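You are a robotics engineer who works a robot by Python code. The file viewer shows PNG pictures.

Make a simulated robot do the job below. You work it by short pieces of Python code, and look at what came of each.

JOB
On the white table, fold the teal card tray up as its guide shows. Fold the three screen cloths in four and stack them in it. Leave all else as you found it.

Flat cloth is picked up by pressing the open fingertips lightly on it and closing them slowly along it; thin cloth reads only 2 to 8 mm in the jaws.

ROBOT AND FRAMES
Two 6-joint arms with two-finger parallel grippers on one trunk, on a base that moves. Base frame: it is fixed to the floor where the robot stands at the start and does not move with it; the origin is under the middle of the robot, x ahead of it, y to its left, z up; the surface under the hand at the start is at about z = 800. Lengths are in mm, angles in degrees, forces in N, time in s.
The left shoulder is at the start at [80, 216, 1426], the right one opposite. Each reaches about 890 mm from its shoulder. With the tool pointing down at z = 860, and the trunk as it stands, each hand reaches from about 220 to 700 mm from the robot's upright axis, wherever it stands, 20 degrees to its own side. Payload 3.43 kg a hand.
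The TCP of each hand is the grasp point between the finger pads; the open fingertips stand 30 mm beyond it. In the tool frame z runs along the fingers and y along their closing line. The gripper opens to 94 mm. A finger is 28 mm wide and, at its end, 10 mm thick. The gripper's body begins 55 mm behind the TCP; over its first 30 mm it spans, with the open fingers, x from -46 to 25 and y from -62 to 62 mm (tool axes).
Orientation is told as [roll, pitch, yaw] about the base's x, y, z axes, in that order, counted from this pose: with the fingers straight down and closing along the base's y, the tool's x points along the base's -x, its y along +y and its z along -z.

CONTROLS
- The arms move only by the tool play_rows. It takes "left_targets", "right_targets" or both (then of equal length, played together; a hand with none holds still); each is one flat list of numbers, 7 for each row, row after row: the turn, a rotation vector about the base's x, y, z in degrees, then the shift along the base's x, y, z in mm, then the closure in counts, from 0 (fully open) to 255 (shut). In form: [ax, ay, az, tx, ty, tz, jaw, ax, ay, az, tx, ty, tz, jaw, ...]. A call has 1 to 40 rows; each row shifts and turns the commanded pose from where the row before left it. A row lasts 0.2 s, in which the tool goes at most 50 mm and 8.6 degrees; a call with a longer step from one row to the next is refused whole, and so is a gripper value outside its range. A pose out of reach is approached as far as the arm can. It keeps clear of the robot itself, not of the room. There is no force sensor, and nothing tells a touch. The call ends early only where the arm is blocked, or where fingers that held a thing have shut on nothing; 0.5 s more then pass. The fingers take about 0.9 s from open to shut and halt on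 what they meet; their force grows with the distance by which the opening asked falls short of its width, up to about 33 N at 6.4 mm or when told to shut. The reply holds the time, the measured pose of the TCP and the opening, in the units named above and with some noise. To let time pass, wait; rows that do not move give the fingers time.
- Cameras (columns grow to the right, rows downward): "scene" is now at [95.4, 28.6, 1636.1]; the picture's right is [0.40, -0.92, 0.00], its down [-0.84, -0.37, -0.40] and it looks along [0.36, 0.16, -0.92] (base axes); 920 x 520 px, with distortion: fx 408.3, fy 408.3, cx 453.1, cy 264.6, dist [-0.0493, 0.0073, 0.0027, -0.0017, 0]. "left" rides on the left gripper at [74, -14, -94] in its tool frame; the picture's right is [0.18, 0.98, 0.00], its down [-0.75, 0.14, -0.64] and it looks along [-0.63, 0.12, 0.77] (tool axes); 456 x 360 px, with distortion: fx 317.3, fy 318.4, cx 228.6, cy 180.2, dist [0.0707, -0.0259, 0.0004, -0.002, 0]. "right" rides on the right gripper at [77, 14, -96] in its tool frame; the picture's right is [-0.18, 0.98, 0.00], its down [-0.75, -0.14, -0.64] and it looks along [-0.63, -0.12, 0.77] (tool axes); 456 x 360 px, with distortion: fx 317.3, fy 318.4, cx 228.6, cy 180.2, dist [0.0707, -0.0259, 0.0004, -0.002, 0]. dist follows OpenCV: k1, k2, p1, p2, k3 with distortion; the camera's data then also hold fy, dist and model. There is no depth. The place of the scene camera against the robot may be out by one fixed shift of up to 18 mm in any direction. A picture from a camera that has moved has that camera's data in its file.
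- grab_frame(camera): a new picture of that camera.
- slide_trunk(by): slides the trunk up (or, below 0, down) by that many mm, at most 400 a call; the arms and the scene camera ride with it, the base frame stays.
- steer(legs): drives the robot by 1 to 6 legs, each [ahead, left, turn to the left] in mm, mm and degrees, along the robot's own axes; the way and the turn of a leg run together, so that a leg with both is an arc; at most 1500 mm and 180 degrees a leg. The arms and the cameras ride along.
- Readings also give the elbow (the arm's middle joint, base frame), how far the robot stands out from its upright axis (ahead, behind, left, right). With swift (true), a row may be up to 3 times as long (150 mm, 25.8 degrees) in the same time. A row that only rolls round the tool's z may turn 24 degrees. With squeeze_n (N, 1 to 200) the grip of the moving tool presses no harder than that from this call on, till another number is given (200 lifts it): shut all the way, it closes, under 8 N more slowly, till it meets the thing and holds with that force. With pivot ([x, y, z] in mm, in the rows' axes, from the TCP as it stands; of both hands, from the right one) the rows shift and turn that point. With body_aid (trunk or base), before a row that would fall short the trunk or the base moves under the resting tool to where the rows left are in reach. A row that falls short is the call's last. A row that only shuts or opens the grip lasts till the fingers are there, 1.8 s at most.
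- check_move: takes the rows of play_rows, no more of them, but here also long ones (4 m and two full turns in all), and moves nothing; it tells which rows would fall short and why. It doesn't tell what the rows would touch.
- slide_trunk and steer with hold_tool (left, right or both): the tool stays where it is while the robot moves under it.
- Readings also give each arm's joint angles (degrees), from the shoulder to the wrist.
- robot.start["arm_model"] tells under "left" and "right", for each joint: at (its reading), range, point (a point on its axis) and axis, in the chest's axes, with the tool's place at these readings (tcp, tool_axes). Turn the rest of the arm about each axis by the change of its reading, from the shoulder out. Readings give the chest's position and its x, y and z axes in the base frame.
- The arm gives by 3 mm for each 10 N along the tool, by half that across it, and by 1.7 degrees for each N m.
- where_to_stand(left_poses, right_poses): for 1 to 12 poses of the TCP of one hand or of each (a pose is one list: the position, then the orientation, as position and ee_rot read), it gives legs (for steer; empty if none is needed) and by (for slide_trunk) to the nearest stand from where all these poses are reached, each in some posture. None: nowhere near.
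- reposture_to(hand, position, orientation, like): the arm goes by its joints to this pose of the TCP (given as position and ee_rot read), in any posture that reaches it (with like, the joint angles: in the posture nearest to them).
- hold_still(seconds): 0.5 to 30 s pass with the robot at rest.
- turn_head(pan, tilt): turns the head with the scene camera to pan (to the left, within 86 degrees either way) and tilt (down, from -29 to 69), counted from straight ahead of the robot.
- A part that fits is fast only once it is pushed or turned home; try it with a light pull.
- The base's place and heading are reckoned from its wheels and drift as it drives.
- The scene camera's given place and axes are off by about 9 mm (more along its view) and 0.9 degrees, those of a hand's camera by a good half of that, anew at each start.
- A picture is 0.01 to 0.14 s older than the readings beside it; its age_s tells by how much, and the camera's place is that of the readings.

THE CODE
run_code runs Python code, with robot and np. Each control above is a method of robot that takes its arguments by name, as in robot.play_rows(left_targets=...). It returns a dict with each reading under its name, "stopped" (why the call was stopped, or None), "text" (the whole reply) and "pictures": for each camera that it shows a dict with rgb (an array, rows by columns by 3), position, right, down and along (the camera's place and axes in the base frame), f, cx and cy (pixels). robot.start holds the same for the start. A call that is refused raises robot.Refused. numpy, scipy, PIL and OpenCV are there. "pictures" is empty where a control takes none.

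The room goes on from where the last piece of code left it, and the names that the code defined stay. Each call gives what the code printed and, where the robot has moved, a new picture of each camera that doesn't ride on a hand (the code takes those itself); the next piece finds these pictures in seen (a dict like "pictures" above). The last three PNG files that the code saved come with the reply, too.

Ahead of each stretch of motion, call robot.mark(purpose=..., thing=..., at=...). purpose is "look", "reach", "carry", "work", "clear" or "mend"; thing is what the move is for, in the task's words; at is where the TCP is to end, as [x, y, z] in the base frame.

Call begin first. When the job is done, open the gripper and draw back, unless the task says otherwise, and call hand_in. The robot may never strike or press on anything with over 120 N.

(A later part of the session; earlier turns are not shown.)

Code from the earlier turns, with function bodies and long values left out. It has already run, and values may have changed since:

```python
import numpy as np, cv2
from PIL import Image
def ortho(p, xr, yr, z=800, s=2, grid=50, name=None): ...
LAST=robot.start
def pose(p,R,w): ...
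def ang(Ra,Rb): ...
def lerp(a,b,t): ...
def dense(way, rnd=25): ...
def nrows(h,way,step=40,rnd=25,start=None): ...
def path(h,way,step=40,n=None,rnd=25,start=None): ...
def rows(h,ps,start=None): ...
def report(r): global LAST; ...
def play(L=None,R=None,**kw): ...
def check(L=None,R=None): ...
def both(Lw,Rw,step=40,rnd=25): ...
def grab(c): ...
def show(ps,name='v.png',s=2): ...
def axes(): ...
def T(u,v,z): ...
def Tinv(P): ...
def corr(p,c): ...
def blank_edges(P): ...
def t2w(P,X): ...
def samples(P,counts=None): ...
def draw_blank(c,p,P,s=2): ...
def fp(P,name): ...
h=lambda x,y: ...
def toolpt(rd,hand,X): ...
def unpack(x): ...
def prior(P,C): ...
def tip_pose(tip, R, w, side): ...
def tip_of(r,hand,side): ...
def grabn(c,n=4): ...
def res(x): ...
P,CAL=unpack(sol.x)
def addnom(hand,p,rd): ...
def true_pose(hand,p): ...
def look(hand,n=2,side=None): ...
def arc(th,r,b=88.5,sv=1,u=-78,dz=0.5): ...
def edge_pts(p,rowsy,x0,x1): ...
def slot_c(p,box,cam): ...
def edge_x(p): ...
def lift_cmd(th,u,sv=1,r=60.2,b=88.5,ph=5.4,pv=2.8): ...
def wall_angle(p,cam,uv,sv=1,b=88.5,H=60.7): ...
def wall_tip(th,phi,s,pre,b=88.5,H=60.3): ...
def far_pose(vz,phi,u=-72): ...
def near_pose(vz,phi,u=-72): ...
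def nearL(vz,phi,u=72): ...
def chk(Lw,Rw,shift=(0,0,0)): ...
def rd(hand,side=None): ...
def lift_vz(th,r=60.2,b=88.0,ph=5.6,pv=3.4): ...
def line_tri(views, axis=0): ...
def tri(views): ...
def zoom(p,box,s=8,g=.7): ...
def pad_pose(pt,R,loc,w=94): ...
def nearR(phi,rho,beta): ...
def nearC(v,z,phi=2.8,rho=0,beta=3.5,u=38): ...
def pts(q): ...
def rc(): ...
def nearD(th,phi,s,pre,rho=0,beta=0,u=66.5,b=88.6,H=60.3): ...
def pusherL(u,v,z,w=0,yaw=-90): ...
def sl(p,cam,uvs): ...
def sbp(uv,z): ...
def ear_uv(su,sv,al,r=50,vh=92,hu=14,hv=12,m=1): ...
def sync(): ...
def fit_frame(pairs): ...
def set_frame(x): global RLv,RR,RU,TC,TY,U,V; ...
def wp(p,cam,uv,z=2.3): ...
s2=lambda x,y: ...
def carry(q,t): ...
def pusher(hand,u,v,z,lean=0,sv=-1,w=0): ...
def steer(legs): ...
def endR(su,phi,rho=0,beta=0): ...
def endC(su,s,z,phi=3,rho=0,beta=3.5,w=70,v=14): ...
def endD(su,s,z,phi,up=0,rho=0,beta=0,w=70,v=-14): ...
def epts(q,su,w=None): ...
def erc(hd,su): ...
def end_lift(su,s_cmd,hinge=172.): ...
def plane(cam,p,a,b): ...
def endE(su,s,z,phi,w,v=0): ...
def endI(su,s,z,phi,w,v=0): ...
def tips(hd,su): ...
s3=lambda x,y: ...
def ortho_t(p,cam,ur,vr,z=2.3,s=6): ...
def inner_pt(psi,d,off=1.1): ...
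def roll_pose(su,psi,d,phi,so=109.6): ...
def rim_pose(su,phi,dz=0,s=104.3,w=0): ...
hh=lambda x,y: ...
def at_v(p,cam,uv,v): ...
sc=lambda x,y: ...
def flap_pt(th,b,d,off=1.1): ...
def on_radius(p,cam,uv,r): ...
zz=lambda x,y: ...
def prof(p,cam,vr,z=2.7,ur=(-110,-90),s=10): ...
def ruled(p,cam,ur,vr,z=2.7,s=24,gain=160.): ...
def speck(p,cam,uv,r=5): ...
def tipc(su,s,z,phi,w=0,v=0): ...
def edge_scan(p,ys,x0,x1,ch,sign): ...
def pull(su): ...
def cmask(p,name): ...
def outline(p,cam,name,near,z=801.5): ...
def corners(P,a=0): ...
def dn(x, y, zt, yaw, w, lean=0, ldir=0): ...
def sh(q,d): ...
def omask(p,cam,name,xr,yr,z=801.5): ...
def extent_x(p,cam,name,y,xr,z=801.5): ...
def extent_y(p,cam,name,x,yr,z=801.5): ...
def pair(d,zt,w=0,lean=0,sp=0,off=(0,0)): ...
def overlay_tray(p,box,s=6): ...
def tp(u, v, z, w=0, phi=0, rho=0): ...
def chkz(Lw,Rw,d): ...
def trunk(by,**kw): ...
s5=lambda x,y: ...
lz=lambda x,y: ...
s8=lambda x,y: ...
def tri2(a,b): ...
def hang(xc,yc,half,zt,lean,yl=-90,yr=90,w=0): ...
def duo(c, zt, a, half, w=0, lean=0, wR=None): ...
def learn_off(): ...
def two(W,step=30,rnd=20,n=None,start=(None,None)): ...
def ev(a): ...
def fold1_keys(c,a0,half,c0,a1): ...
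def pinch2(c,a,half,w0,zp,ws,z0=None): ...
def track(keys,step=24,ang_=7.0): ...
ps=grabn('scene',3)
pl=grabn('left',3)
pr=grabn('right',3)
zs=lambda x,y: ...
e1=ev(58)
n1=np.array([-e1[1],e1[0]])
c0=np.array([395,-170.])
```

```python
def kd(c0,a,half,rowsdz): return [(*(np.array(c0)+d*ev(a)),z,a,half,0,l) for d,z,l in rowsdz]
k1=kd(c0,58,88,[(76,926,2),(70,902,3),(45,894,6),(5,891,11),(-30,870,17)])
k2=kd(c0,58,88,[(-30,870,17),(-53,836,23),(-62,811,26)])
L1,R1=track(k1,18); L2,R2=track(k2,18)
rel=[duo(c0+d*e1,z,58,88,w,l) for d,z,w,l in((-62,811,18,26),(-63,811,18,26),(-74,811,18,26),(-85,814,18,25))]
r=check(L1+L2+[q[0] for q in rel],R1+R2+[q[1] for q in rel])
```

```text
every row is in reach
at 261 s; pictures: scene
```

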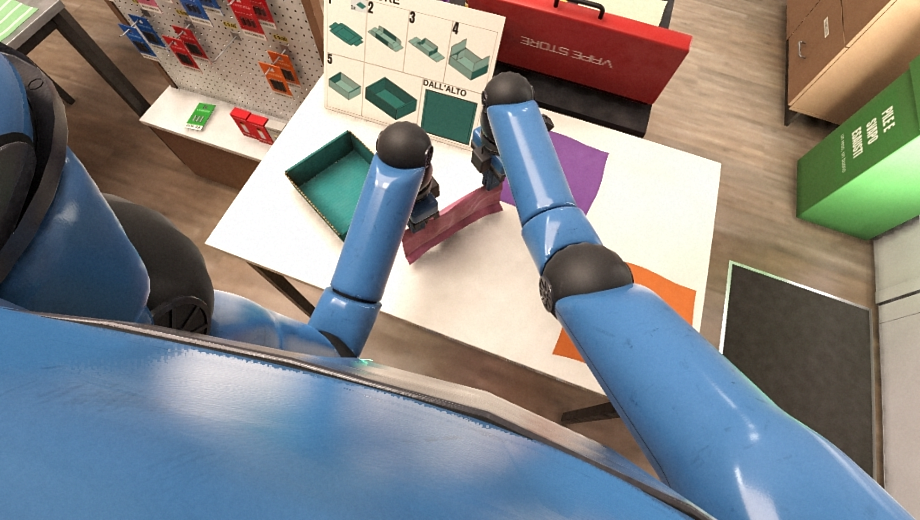

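```python
robot.mark(purpose='work',thing='pink screen cloth',at=[float(x) for x in L2[-1]['p']])
r=play(L1,R1)
ps=grabn('scene',3); pl=grabn('left',3); pr=grabn('right',3)
show([pl,pr],'h.png',2); Image.fromarray(zoom(ps,(390,170,540,300),7)).save('z.png')
```

```text
t 263.6 stopped: None
  left [ 300.  -155.9  898.4] [16.4, -0.7, -31.8] w 2.2 err [-0.4 -0.5 -1.3] aerr 0.5
  right [ 449.1 -249.6  898.4] [-17.2, 0.0, 148.0] w 2.9 err [ 1.7 -1.4  0.7] aerr 0.6
at 264 s; pictures: scene, h.png, z.png
```

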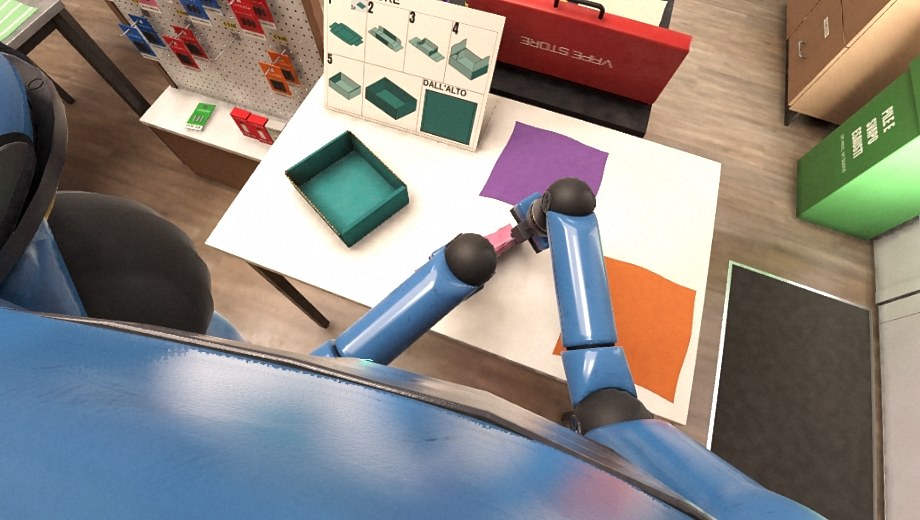

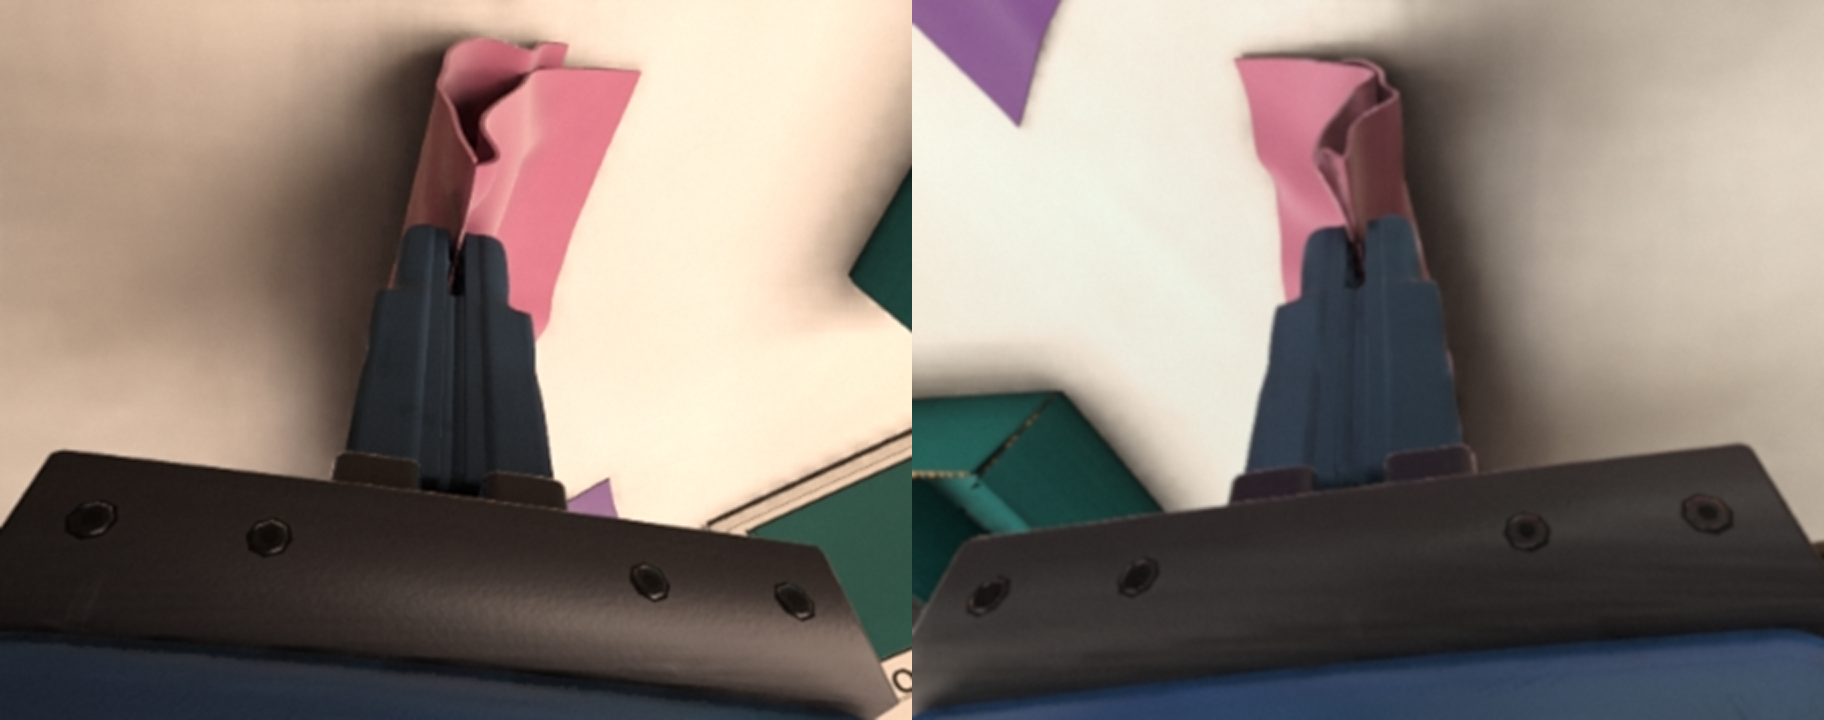

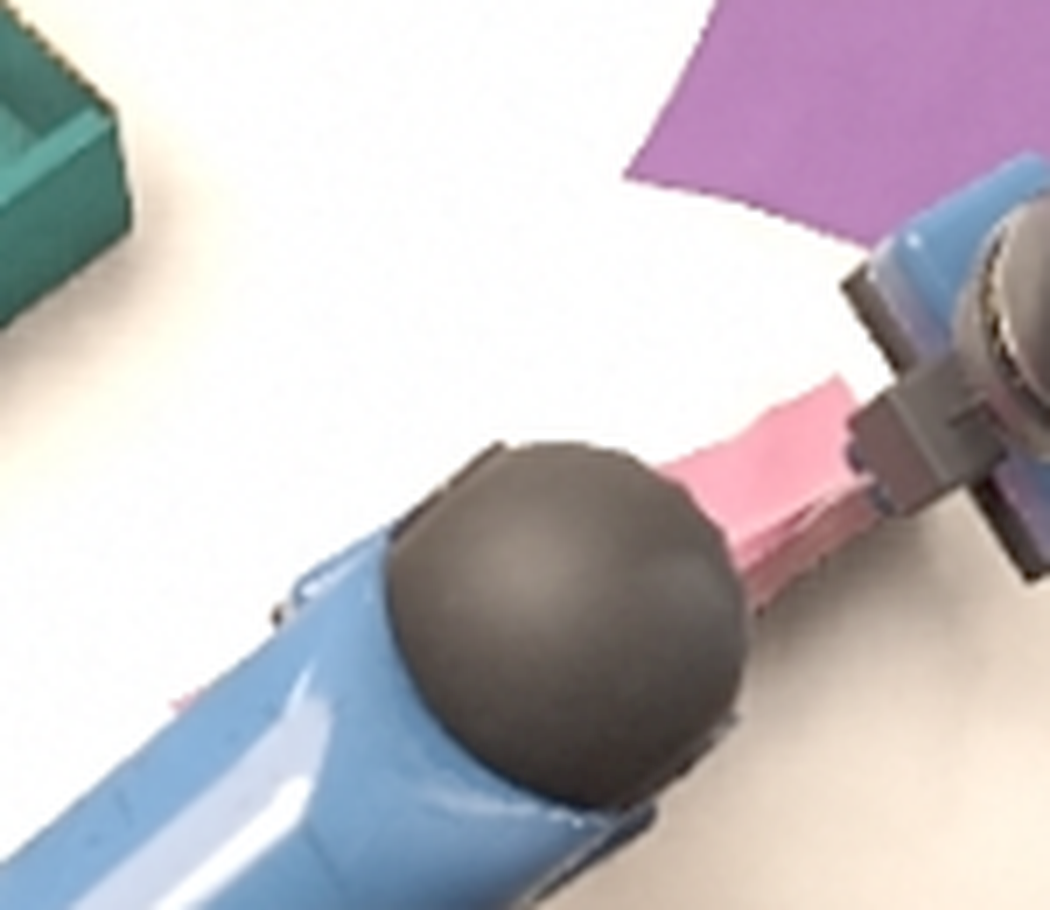

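```python
for nm,(cam,p,uv) in dict(Ltop=('left',pl,h(640,71)),Lbot=('left',pl,h(568,43)),Rtop=('right',pr,hh(1236,59)),Rbot=('right',pr,hh(1243,54))).items():
    q=wp(p,cam,uv,2); print(nm,q.round(1),'d',((q[:2]-c0)@e1).round(1),'n',((q[:2]-c0)@n1).round(1))
Image.fromarray(np.hstack([zoom(pl,(195,10,335,130),6),zoom(pr,(140,10,280,130),6)])).save('z.png')
```

```text
Ltop [318.  -64.8 802. ] d 48.4 n 121.0
Lbot [298.6 -86.1 802. ] d 20.1 n 126.2
Rtop [ 513.1 -210.   802. ] d 28.7 n -121.3
Rbot [ 512.5 -213.1  802. ] d 25.8 n -122.5
at 264 s; pictures: z.png
```

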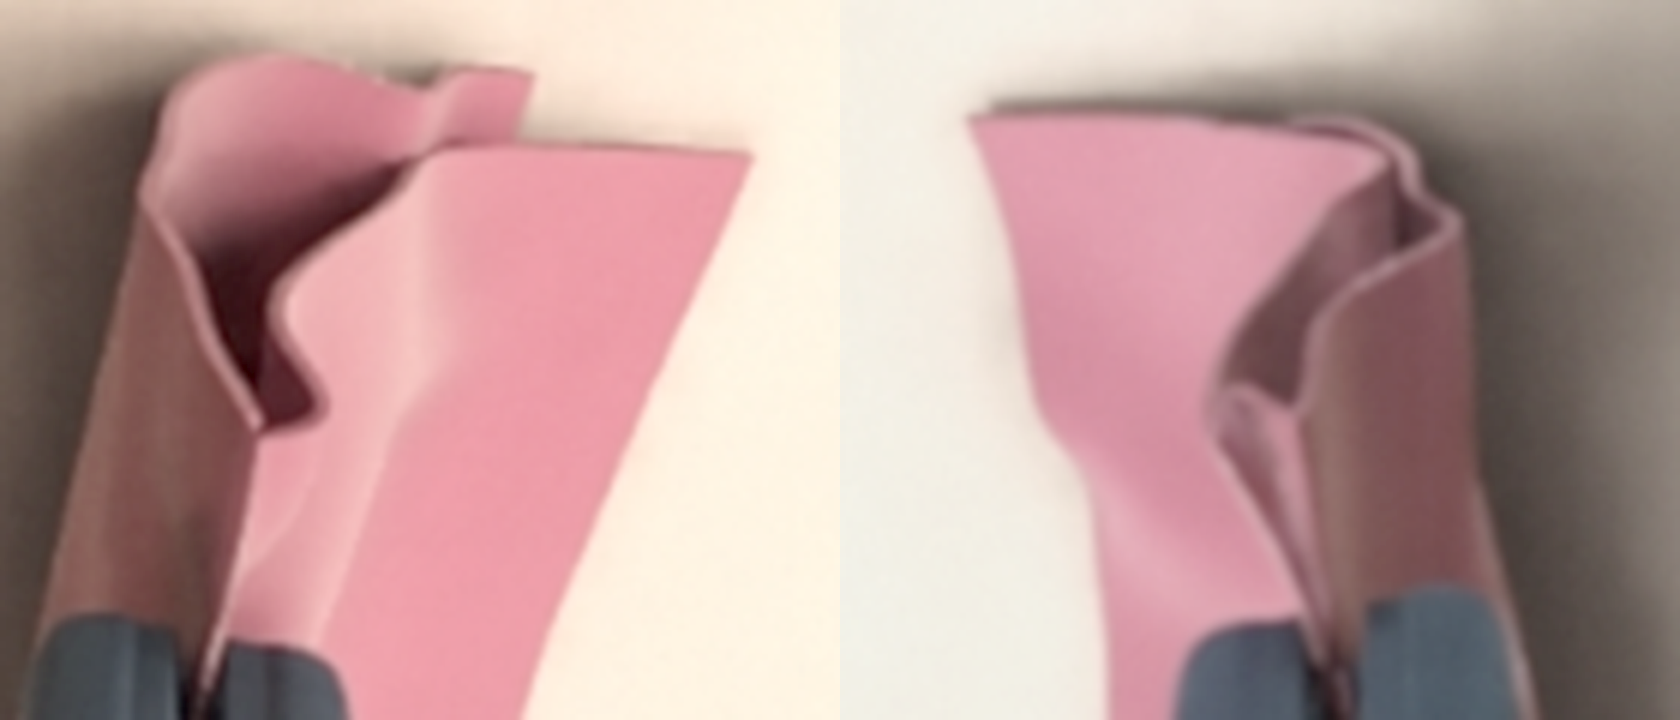

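```python
k2=kd(c0,58,88,[(-30,870,17),(-66,838,23),(-85,811,26)])
L2,R2=track(k2,18)
rel=[duo(c0+d*e1,z,58,88,w,l) for d,z,w,l in((-85,811,18,26),(-86,811,18,26),(-97,811,18,26),(-108,814,18,25))]
r=check(L2+[q[0] for q in rel],R2+[q[1] for q in rel])
if 'every row' in r['text']:
    robot.mark(purpose='work',thing='pink screen cloth',at=[float(x) for x in L2[-1]['p']])
    r=play(L2,R2)
    ps=grabn('scene',3); pl=grabn('left',3); pr=grabn('right',3)
    show([pl,pr],'h.png',2)
```

```text
every row is in reach
t 265.3 stopped: None
  left [ 268.  -206.1  838.1] [25.3, -0.6, -31.9] w 2.2 err [-1.  -0.3 -0.9] aerr 0.6
  right [ 417.7 -300.4  837.4] [-26.2, -0.1, 148.0] w 2.9 err [ 1.8 -1.8  0.4] aerr 0.6
at 265 s; pictures: scene, h.png
```

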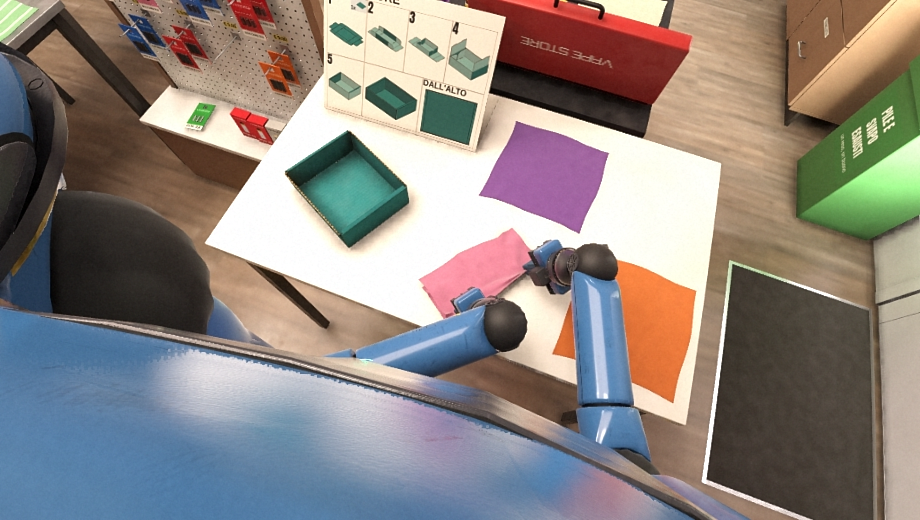

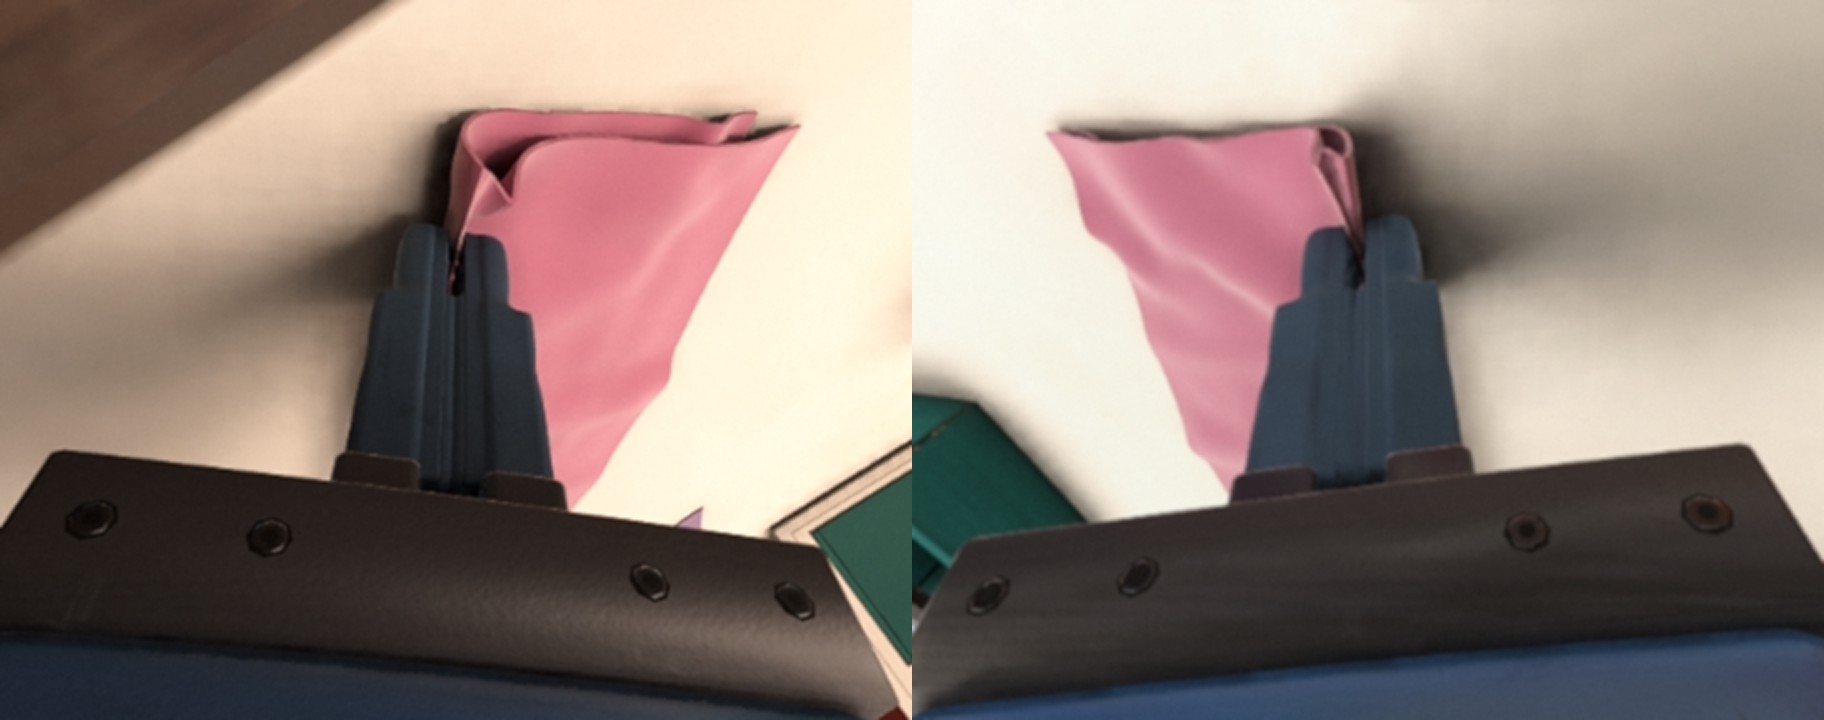

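```python
for nm,(cam,p,uv) in dict(Ltop=('left',pl,h(800,125)),Lbot=('left',pl,h(756,112)),Rtop=('right',pr,hh(1046,131)),Rbot=('right',pr,hh(1066,131))).items():
    q=wp(p,cam,uv,2); print(nm,q.round(1),'d',((q[:2]-c0)@e1).round(1),'n',((q[:2]-c0)@n1).round(1))
cs=c0-42*e1+1*n1
kk=[(*(c0-108*e1),814,58,88,18,25),(*(c0-110*e1),836,58,88,20,21),(*(c0-95*e1),856,44,78,34,12),(*(c0-60*e1),858,5,58,54,3),(*cs,848,-32,50,66,0)]
L3,R3=track(kk,30,8)
r=check([q[0] for q in rel]+L3,[q[1] for q in rel]+R3); print(len(L3))
```

```text
Ltop [304.5 -80.7 802. ] d 27.7 n 124.1
Lbot [290.5 -96.7 802. ] d 6.8 n 127.4
Rtop [ 505.6 -217.7  802. ] d 18.1 n -119.1
Rbot [ 501.2 -224.9  802. ] d 9.7 n -119.2
every row is in reach
14
at 265 s; pictures: scene
```

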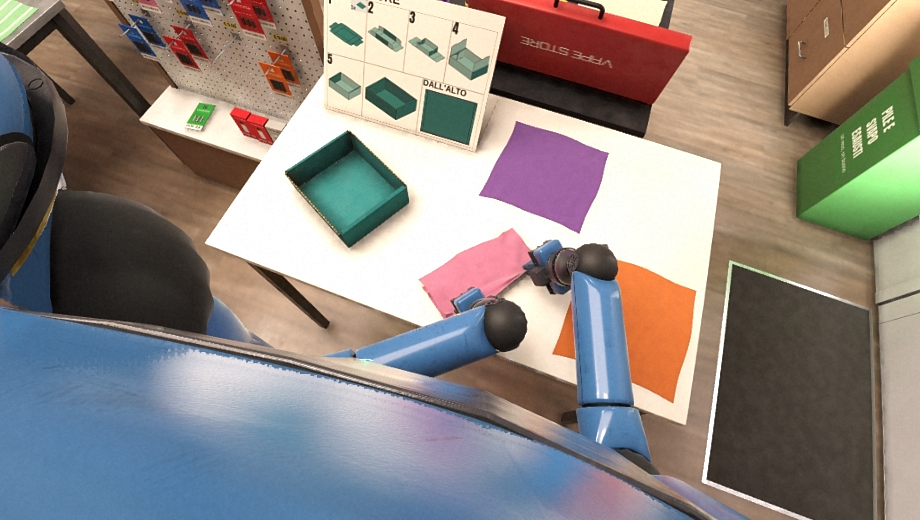

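```python
kk=[(*(c0-108*e1),814,58,88,18,25),(*(c0-110*e1),836,58,88,20,21),(*(c0-95*e1),856,44,80,34,12),(*(c0-60*e1),860,5,66,54,3),(*cs,850,-32,57,66,0)]
L3,R3=track(kk,30,8)
robot.mark(purpose='clear',thing='pink screen cloth',at=[float(x) for x in rel[-1][0]['p']])
r=play([q[0] for q in rel]+L3[:3],[q[1] for q in rel]+R3[:3])
robot.mark(purpose='reach',thing='pink screen cloth',at=[float(x) for x in L3[-1]['p']])
r=play(L3[3:],R3[3:])
ps=grabn('scene',3); pl=grabn('left',3); pr=grabn('right',3)
show([pl,pr],'h.png',2); Image.fromarray(zoom(ps,(390,170,600,360),5)).save('z.png')
```

```text
t 267.7 stopped: None
  left [ 277.7 -202.9  883.9] [12.9, -0.5, -42.4] w 31.3 err [-0.6 -0.2 -0.7] aerr 0.5
  right [ 398.7 -314.2  883.3] [-13.6, 0.2, 137.4] w 31.0 err [ 2.  -1.5  0.7] aerr 0.6
t 270.3 stopped: None
  left [ 402.1 -156.4  880.1] [0.1, 0.0, -121.8] w 64.8 err [-0.6 -0.5 -0.9] aerr 0.5
  right [ 341.7 -253.5  879.2] [-0.3, 0.2, 57.8] w 65.9 err [ 1.7 -1.4  0.2] aerr 0.5
at 270 s; pictures: scene, h.png, z.png
```

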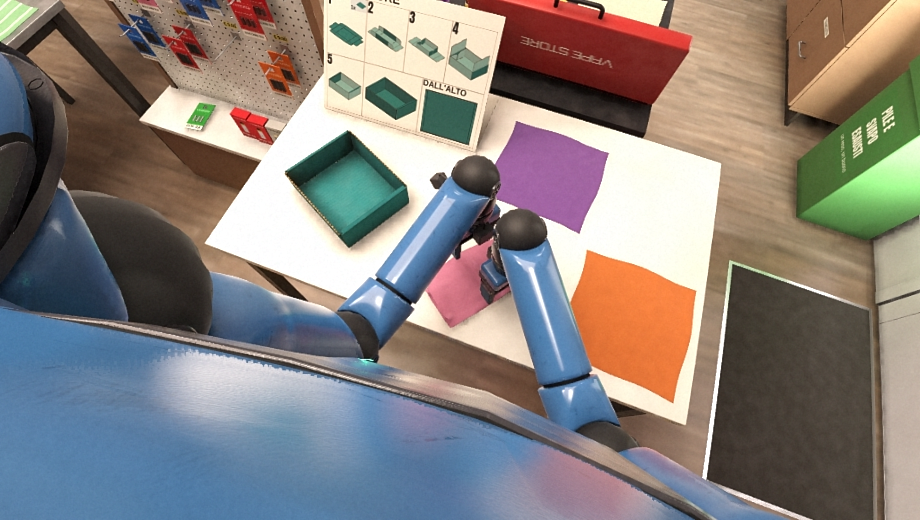

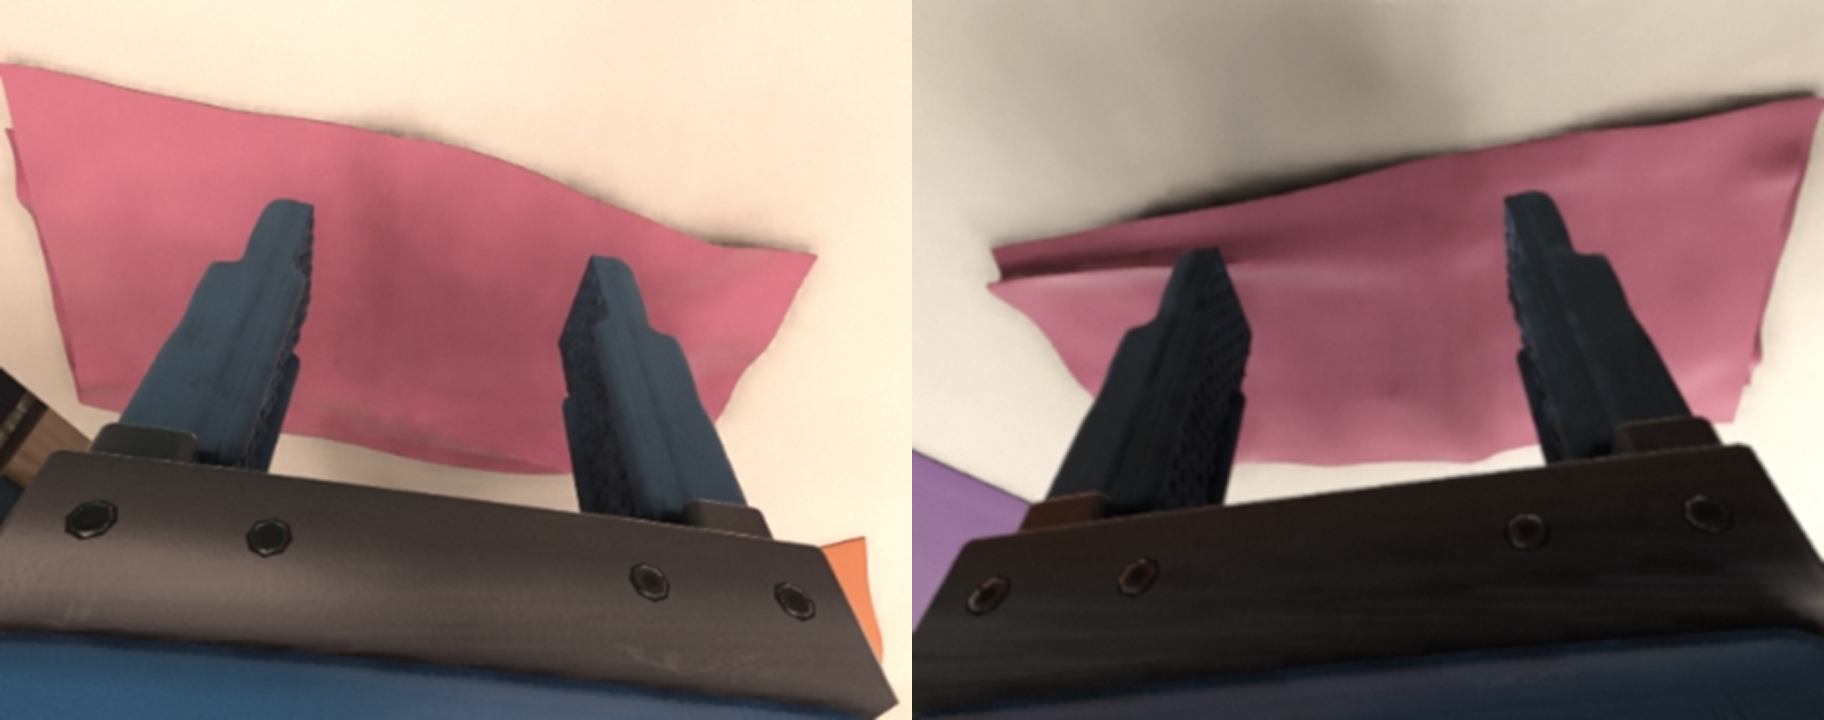

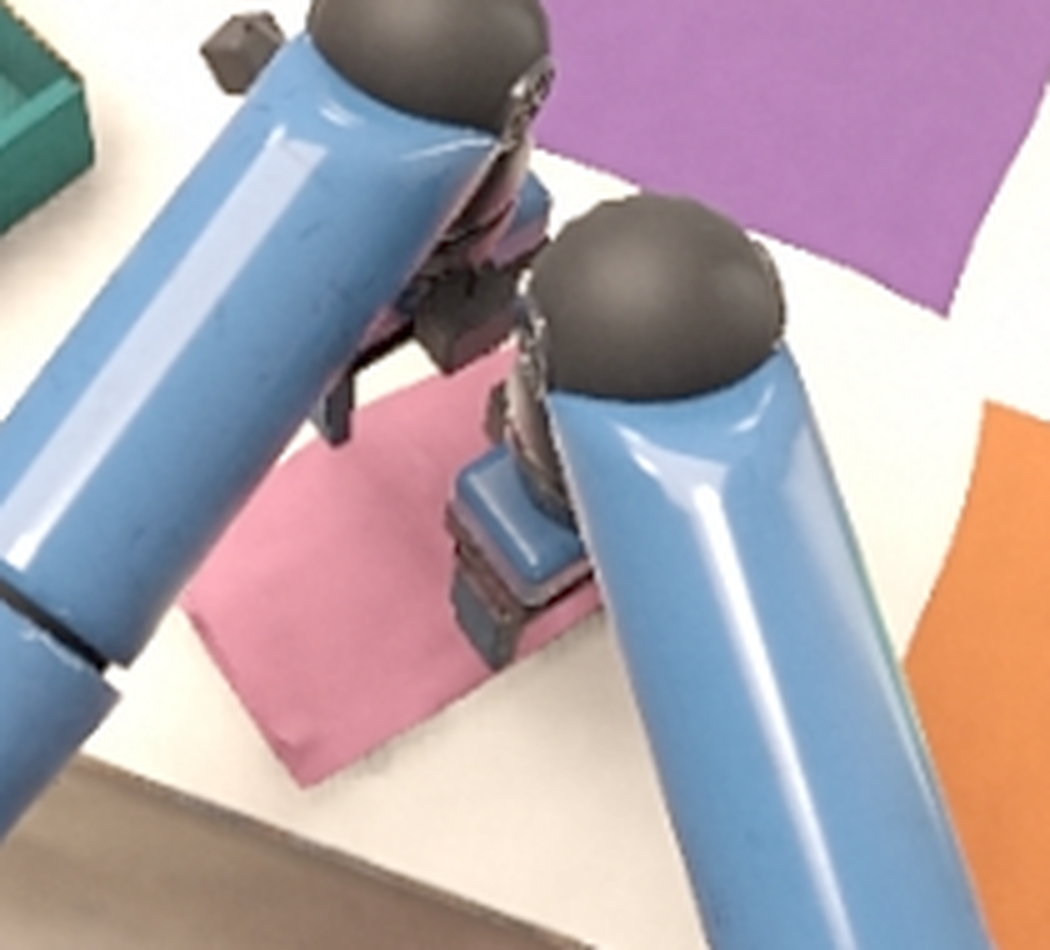

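```python
def dn_(q,c=None,a=58):
    c=c0 if c is None else c; e=ev(a); n=np.array([-e[1],e[0]]); q=np.asarray(q)[...,:2]-c; return np.stack([q@e,q@n],-1).round(1)
for nm,(cam,p,uv,z) in dict(topNL=('left',pl,h(0,62),2),botNL=('left',pl,h(6,129),1.5),topFR=('left',pl,h(818,256),3),o1=('left',pl,h(300,120),2),o2=('left',pl,h(400,136),2),o3=('left',pl,h(500,159),2),o4=('left',pl,h(600,197),2),
   foldNL=('left',pl,h(79,402),4),f1=('left',pl,h(400,457),4),foldFR=('right',pr,hh(992,248),4),f2=('right',pr,hh(1300,190),4),f3=('right',pr,hh(1400,163),4),f4=('right',pr,hh(1500,148),4),foldNL2=('right',pr,hh(1824,98),4),
   o5=('right',pr,hh(1360,465),2),o6=('right',pr,hh(1470,462),2),topNL2=('right',pr,hh(1732,421),2)).items():
    print(nm,dn_(wp(p,cam,uv,z)))
o1=ortho(corr(pl,CAL['left']),(220,530),(-360,-50),802.5,2.8,50); o2=ortho(corr(pr,CAL['right']),(220,530),(-360,-50),802.5,2.8,50)
Image.fromarray(np.hstack([o1,o2])).save('o.png')
print(LAST['text'])
```

```text
topNL [ 23.7 122.9]
botNL [  4.9 126.3]
topFR [  14.6 -120.1]
o1 [25.4 46. ]
o2 [26.7 17.7]
o3 [ 25.9 -12.1]
o4 [ 20.3 -45.1]
foldNL [-100.7  124.2]
f1 [-108.3   -1.2]
foldFR [-101.  -119.9]
f2 [-103.   -19.9]
f3 [-105.7   10.7]
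f4 [-104.6   39.4]
foldNL2 [-101.1  123.8]
o5 [ 24.2 -27.4]
o6 [30.7 19.2]
topNL2 [ 24.  122.3]
time: 270.3
left_position: [402.1, -156.4, 880.1]
left_ee_rot: [0.1, 0.0, -121.8]
left_width: 64.8
left_joint angles: [-11.2, 4.5, 0.0, 95.3, 0.0, -99.8, -110.5]
left_elbow: [88.0, -94.0, 1068.0]
right_position: [341.7, -253.5, 879.2]
right_ee_rot: [-0.3, 0.2, 57.8]
right_width: 65.9
right_joint angles: [-39.5, 8.6, 0.0, 90.0, -0.4, -98.8, -18.5]
right_elbow: [94.0, -455.0, 1073.0]
left joints allow a turn about the tool's z of: [60.0, -150.0]
right joints allow a turn about the tool's z of: [190.0, -150.0]
trunk travel left (down, up): [-757.0, 83.0]
robot x, y, heading: [-53.7, -296.5, -0.3]
stands out: [510.0, 370.0, 360.0, 350.0]
chest position: [-55.8, -296.9, 1425.7]
chest axes: [[1.0, -0.0011, -0.0001], [0.0011, 1.0, -0.0001], [0.0001, 0.0001, 1.0]]
head pan, tilt: [23.6, 66.6]
at 270 s; pictures: o.png
```

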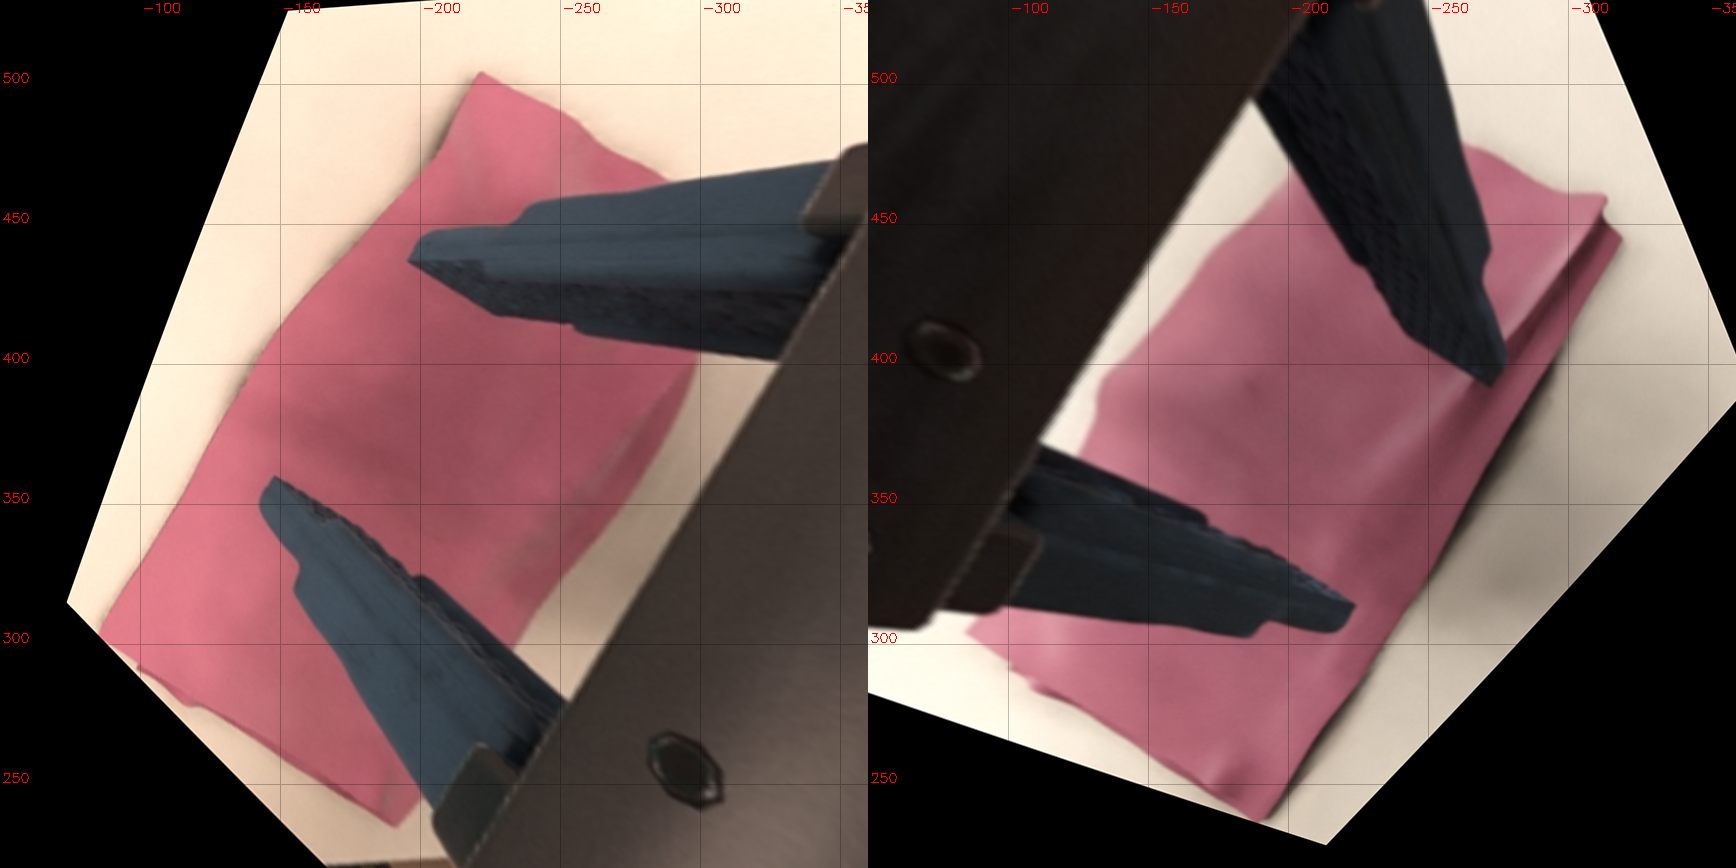

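```python
cs=c0-49*e1+2*n1
def closing(c,a,half,zp,ws):
    Q=[duo(c,zp-0.03*(i+1),a,half,w) for i,w in enumerate(ws)]; return [q[0] for q in Q],[q[1] for q in Q]
L,R,_,_=pinch2(cs,-32,49.5,66,800.1,[])
Lc,Rc=closing(cs,-32,49.5,800.1,np.linspace(66,30,7)[1:])
r=check(L+Lc,R+Rc)
robot.mark(purpose='reach',thing='pink screen cloth',at=[float(x) for x in L[-1]['p']])
r=play(L,R)
pl0=grabn('left',2); pr0=grabn('right',2)
r=play(Lc,Rc)
ps=grabn('scene',3); pl=grabn('left',3); pr=grabn('right',3)
show([pl0,pr0],'h0.png',2); show([pl,pr],'h.png',2); Image.fromarray(zoom(ps,(390,170,600,360),5)).save('z.png')
```

```text
every row is in reach
t 271.5 stopped: None
  left [ 393.4 -168.4  832.3] [0.2, 0.1, -121.6] w 64.8 err [-0.8 -0.7  1.2] aerr 0.6
  right [ 341.6 -252.1  832.1] [-0.3, 0.1, 57.9] w 65.9 err [ 2.2 -0.9  3. ] aerr 0.6
t 275.0 stopped: None
  left [ 393.6 -168.3  832.2] [0.2, 0.0, -121.6] w 27.7 err [-0.6 -0.6  1.3] aerr 0.5
  right [ 341.4 -252.   832. ] [-0.1, -0.2, 57.9] w 27.7 err [ 2.  -0.8  3.1] aerr 0.6
at 275 s; pictures: scene, h0.png, h.png, z.png
```

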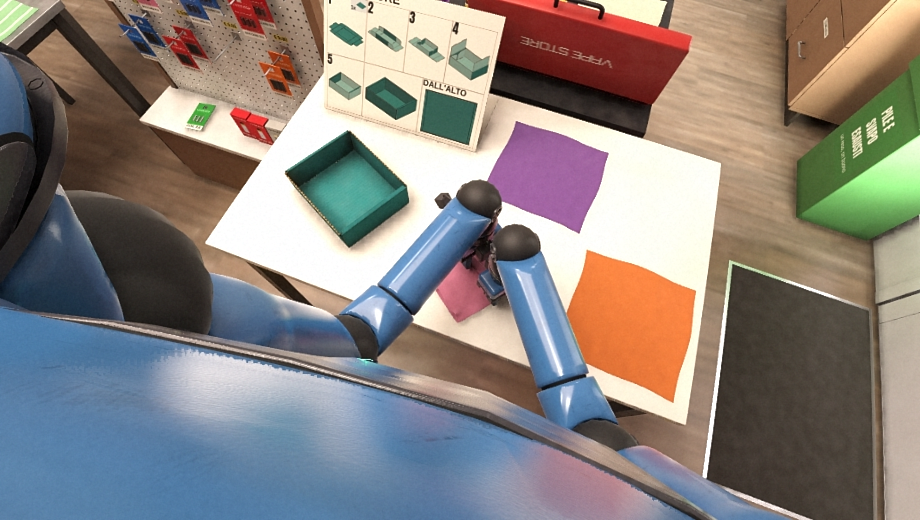

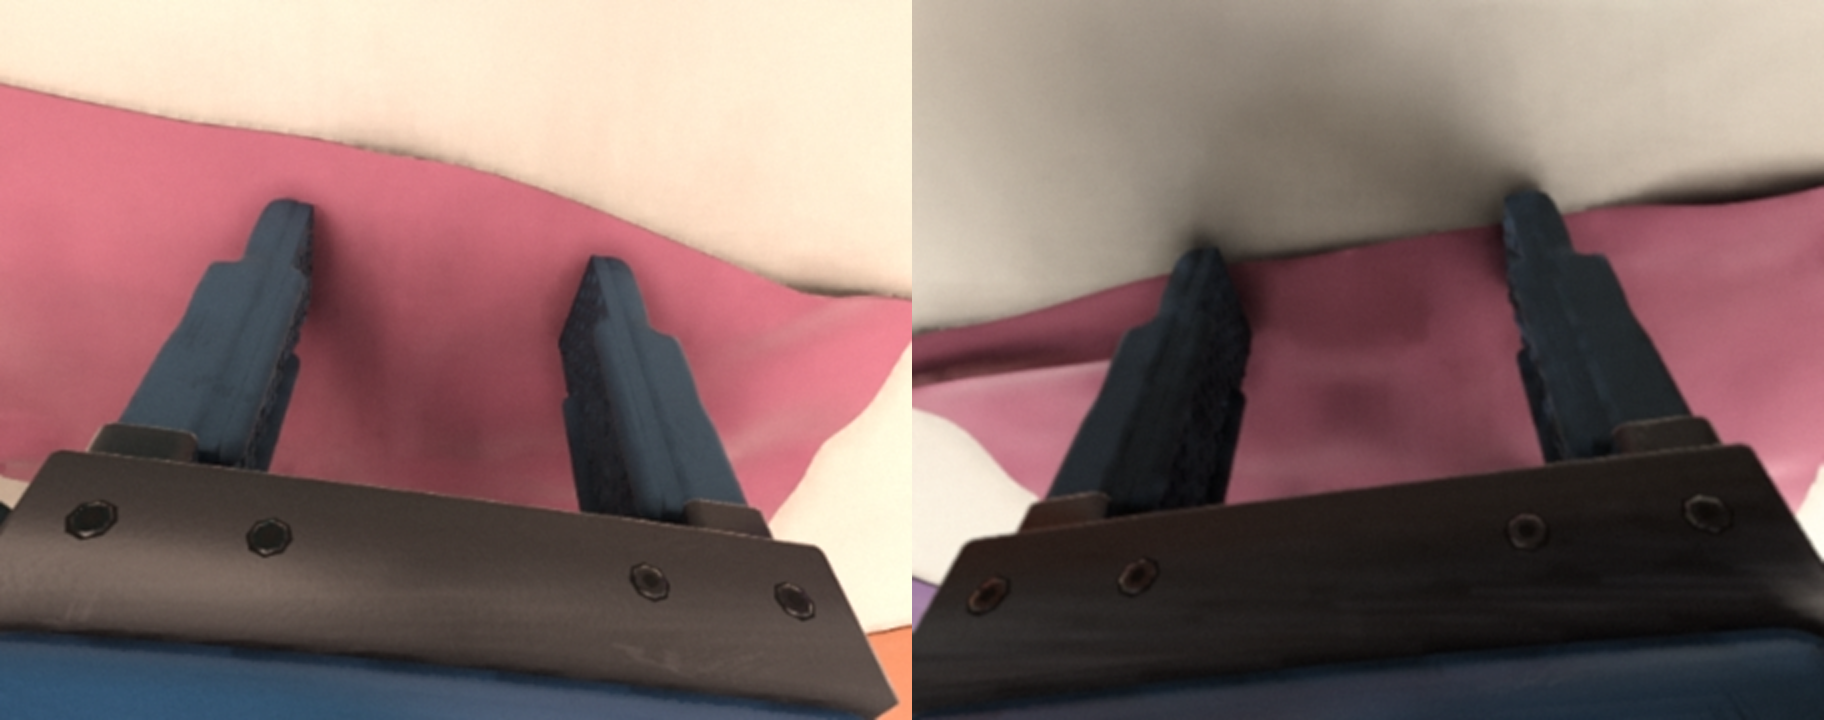

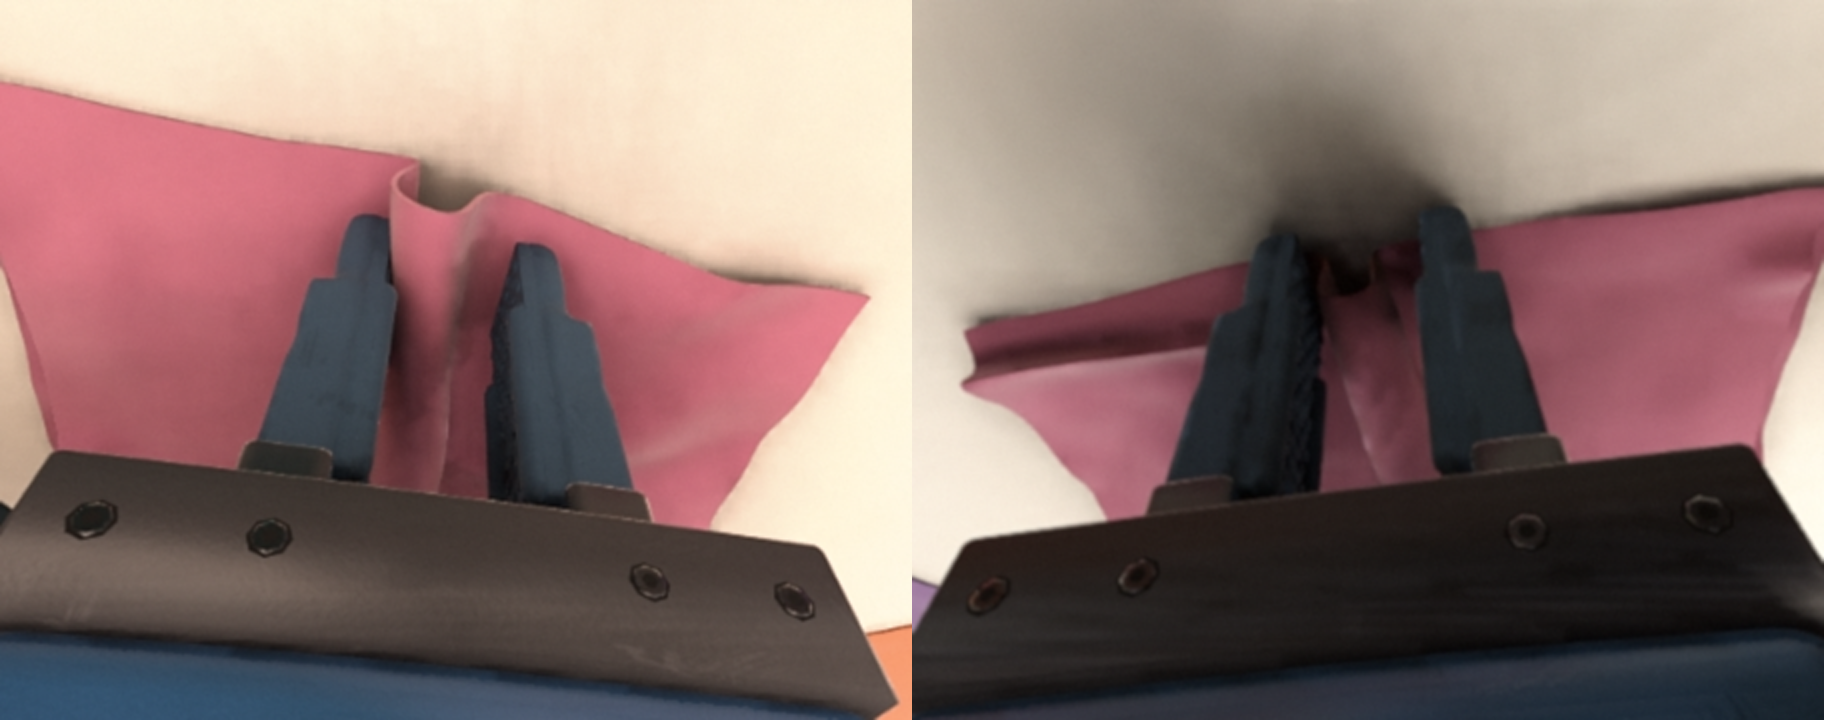

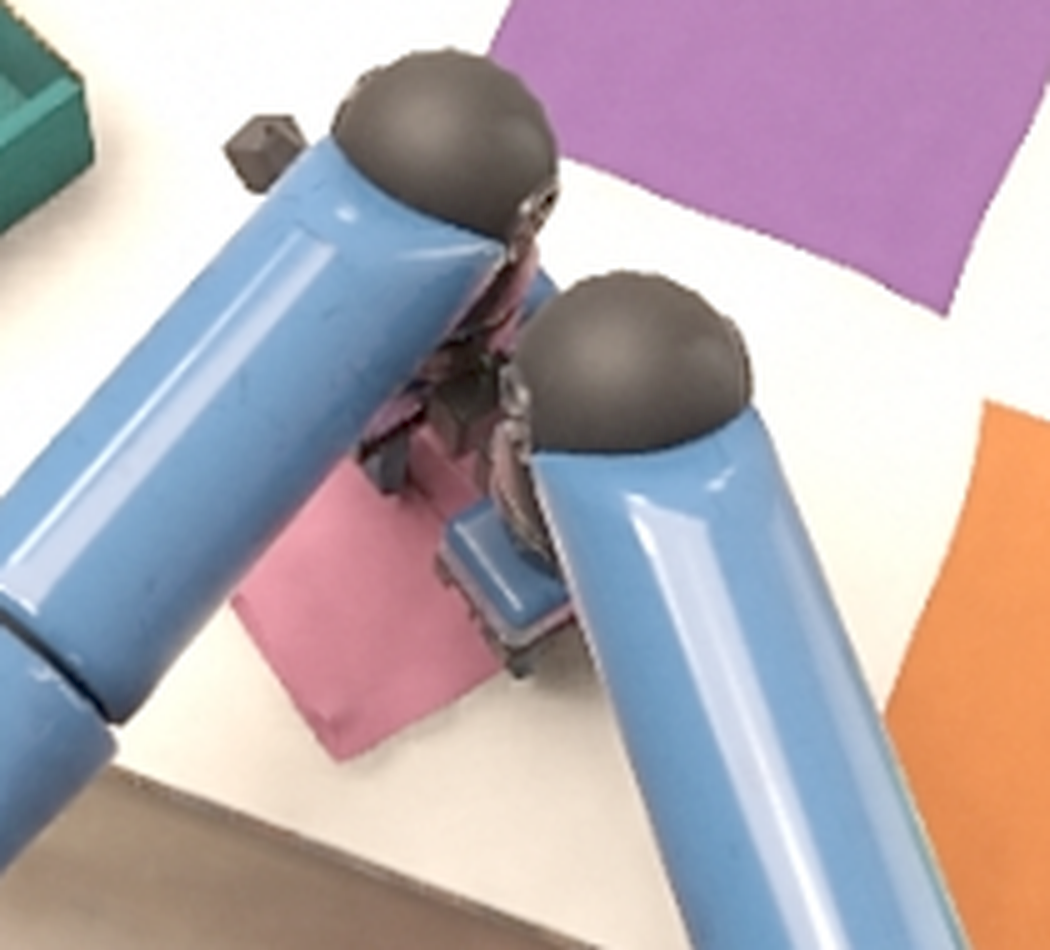

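```python
Lc,Rc=closing(cs,-32,49.5,799.9,[18,0])
r=play(Lc,Rc)
ps=grabn('scene',3); pl=grabn('left',3); pr=grabn('right',3)
show([pl,pr],'h.png',2); Image.fromarray(np.hstack([zoom(pl,(170,60,290,160),7),zoom(pr,(160,80,280,180),7,.5)])).save('z.png')
```

```text
t 277.0 stopped: None
  left [ 393.9 -168.3  832.3] [0.3, 0.2, -121.7] w 5.4 err [-0.3 -0.6  1.5] aerr 0.5
  right [ 341.5 -251.6  832.5] [-0.3, -0.1, 58.0] w 8.6 err [ 2.1 -0.4  3.7] aerr 0.7
at 279 s; pictures: scene, h.png, z.png
```

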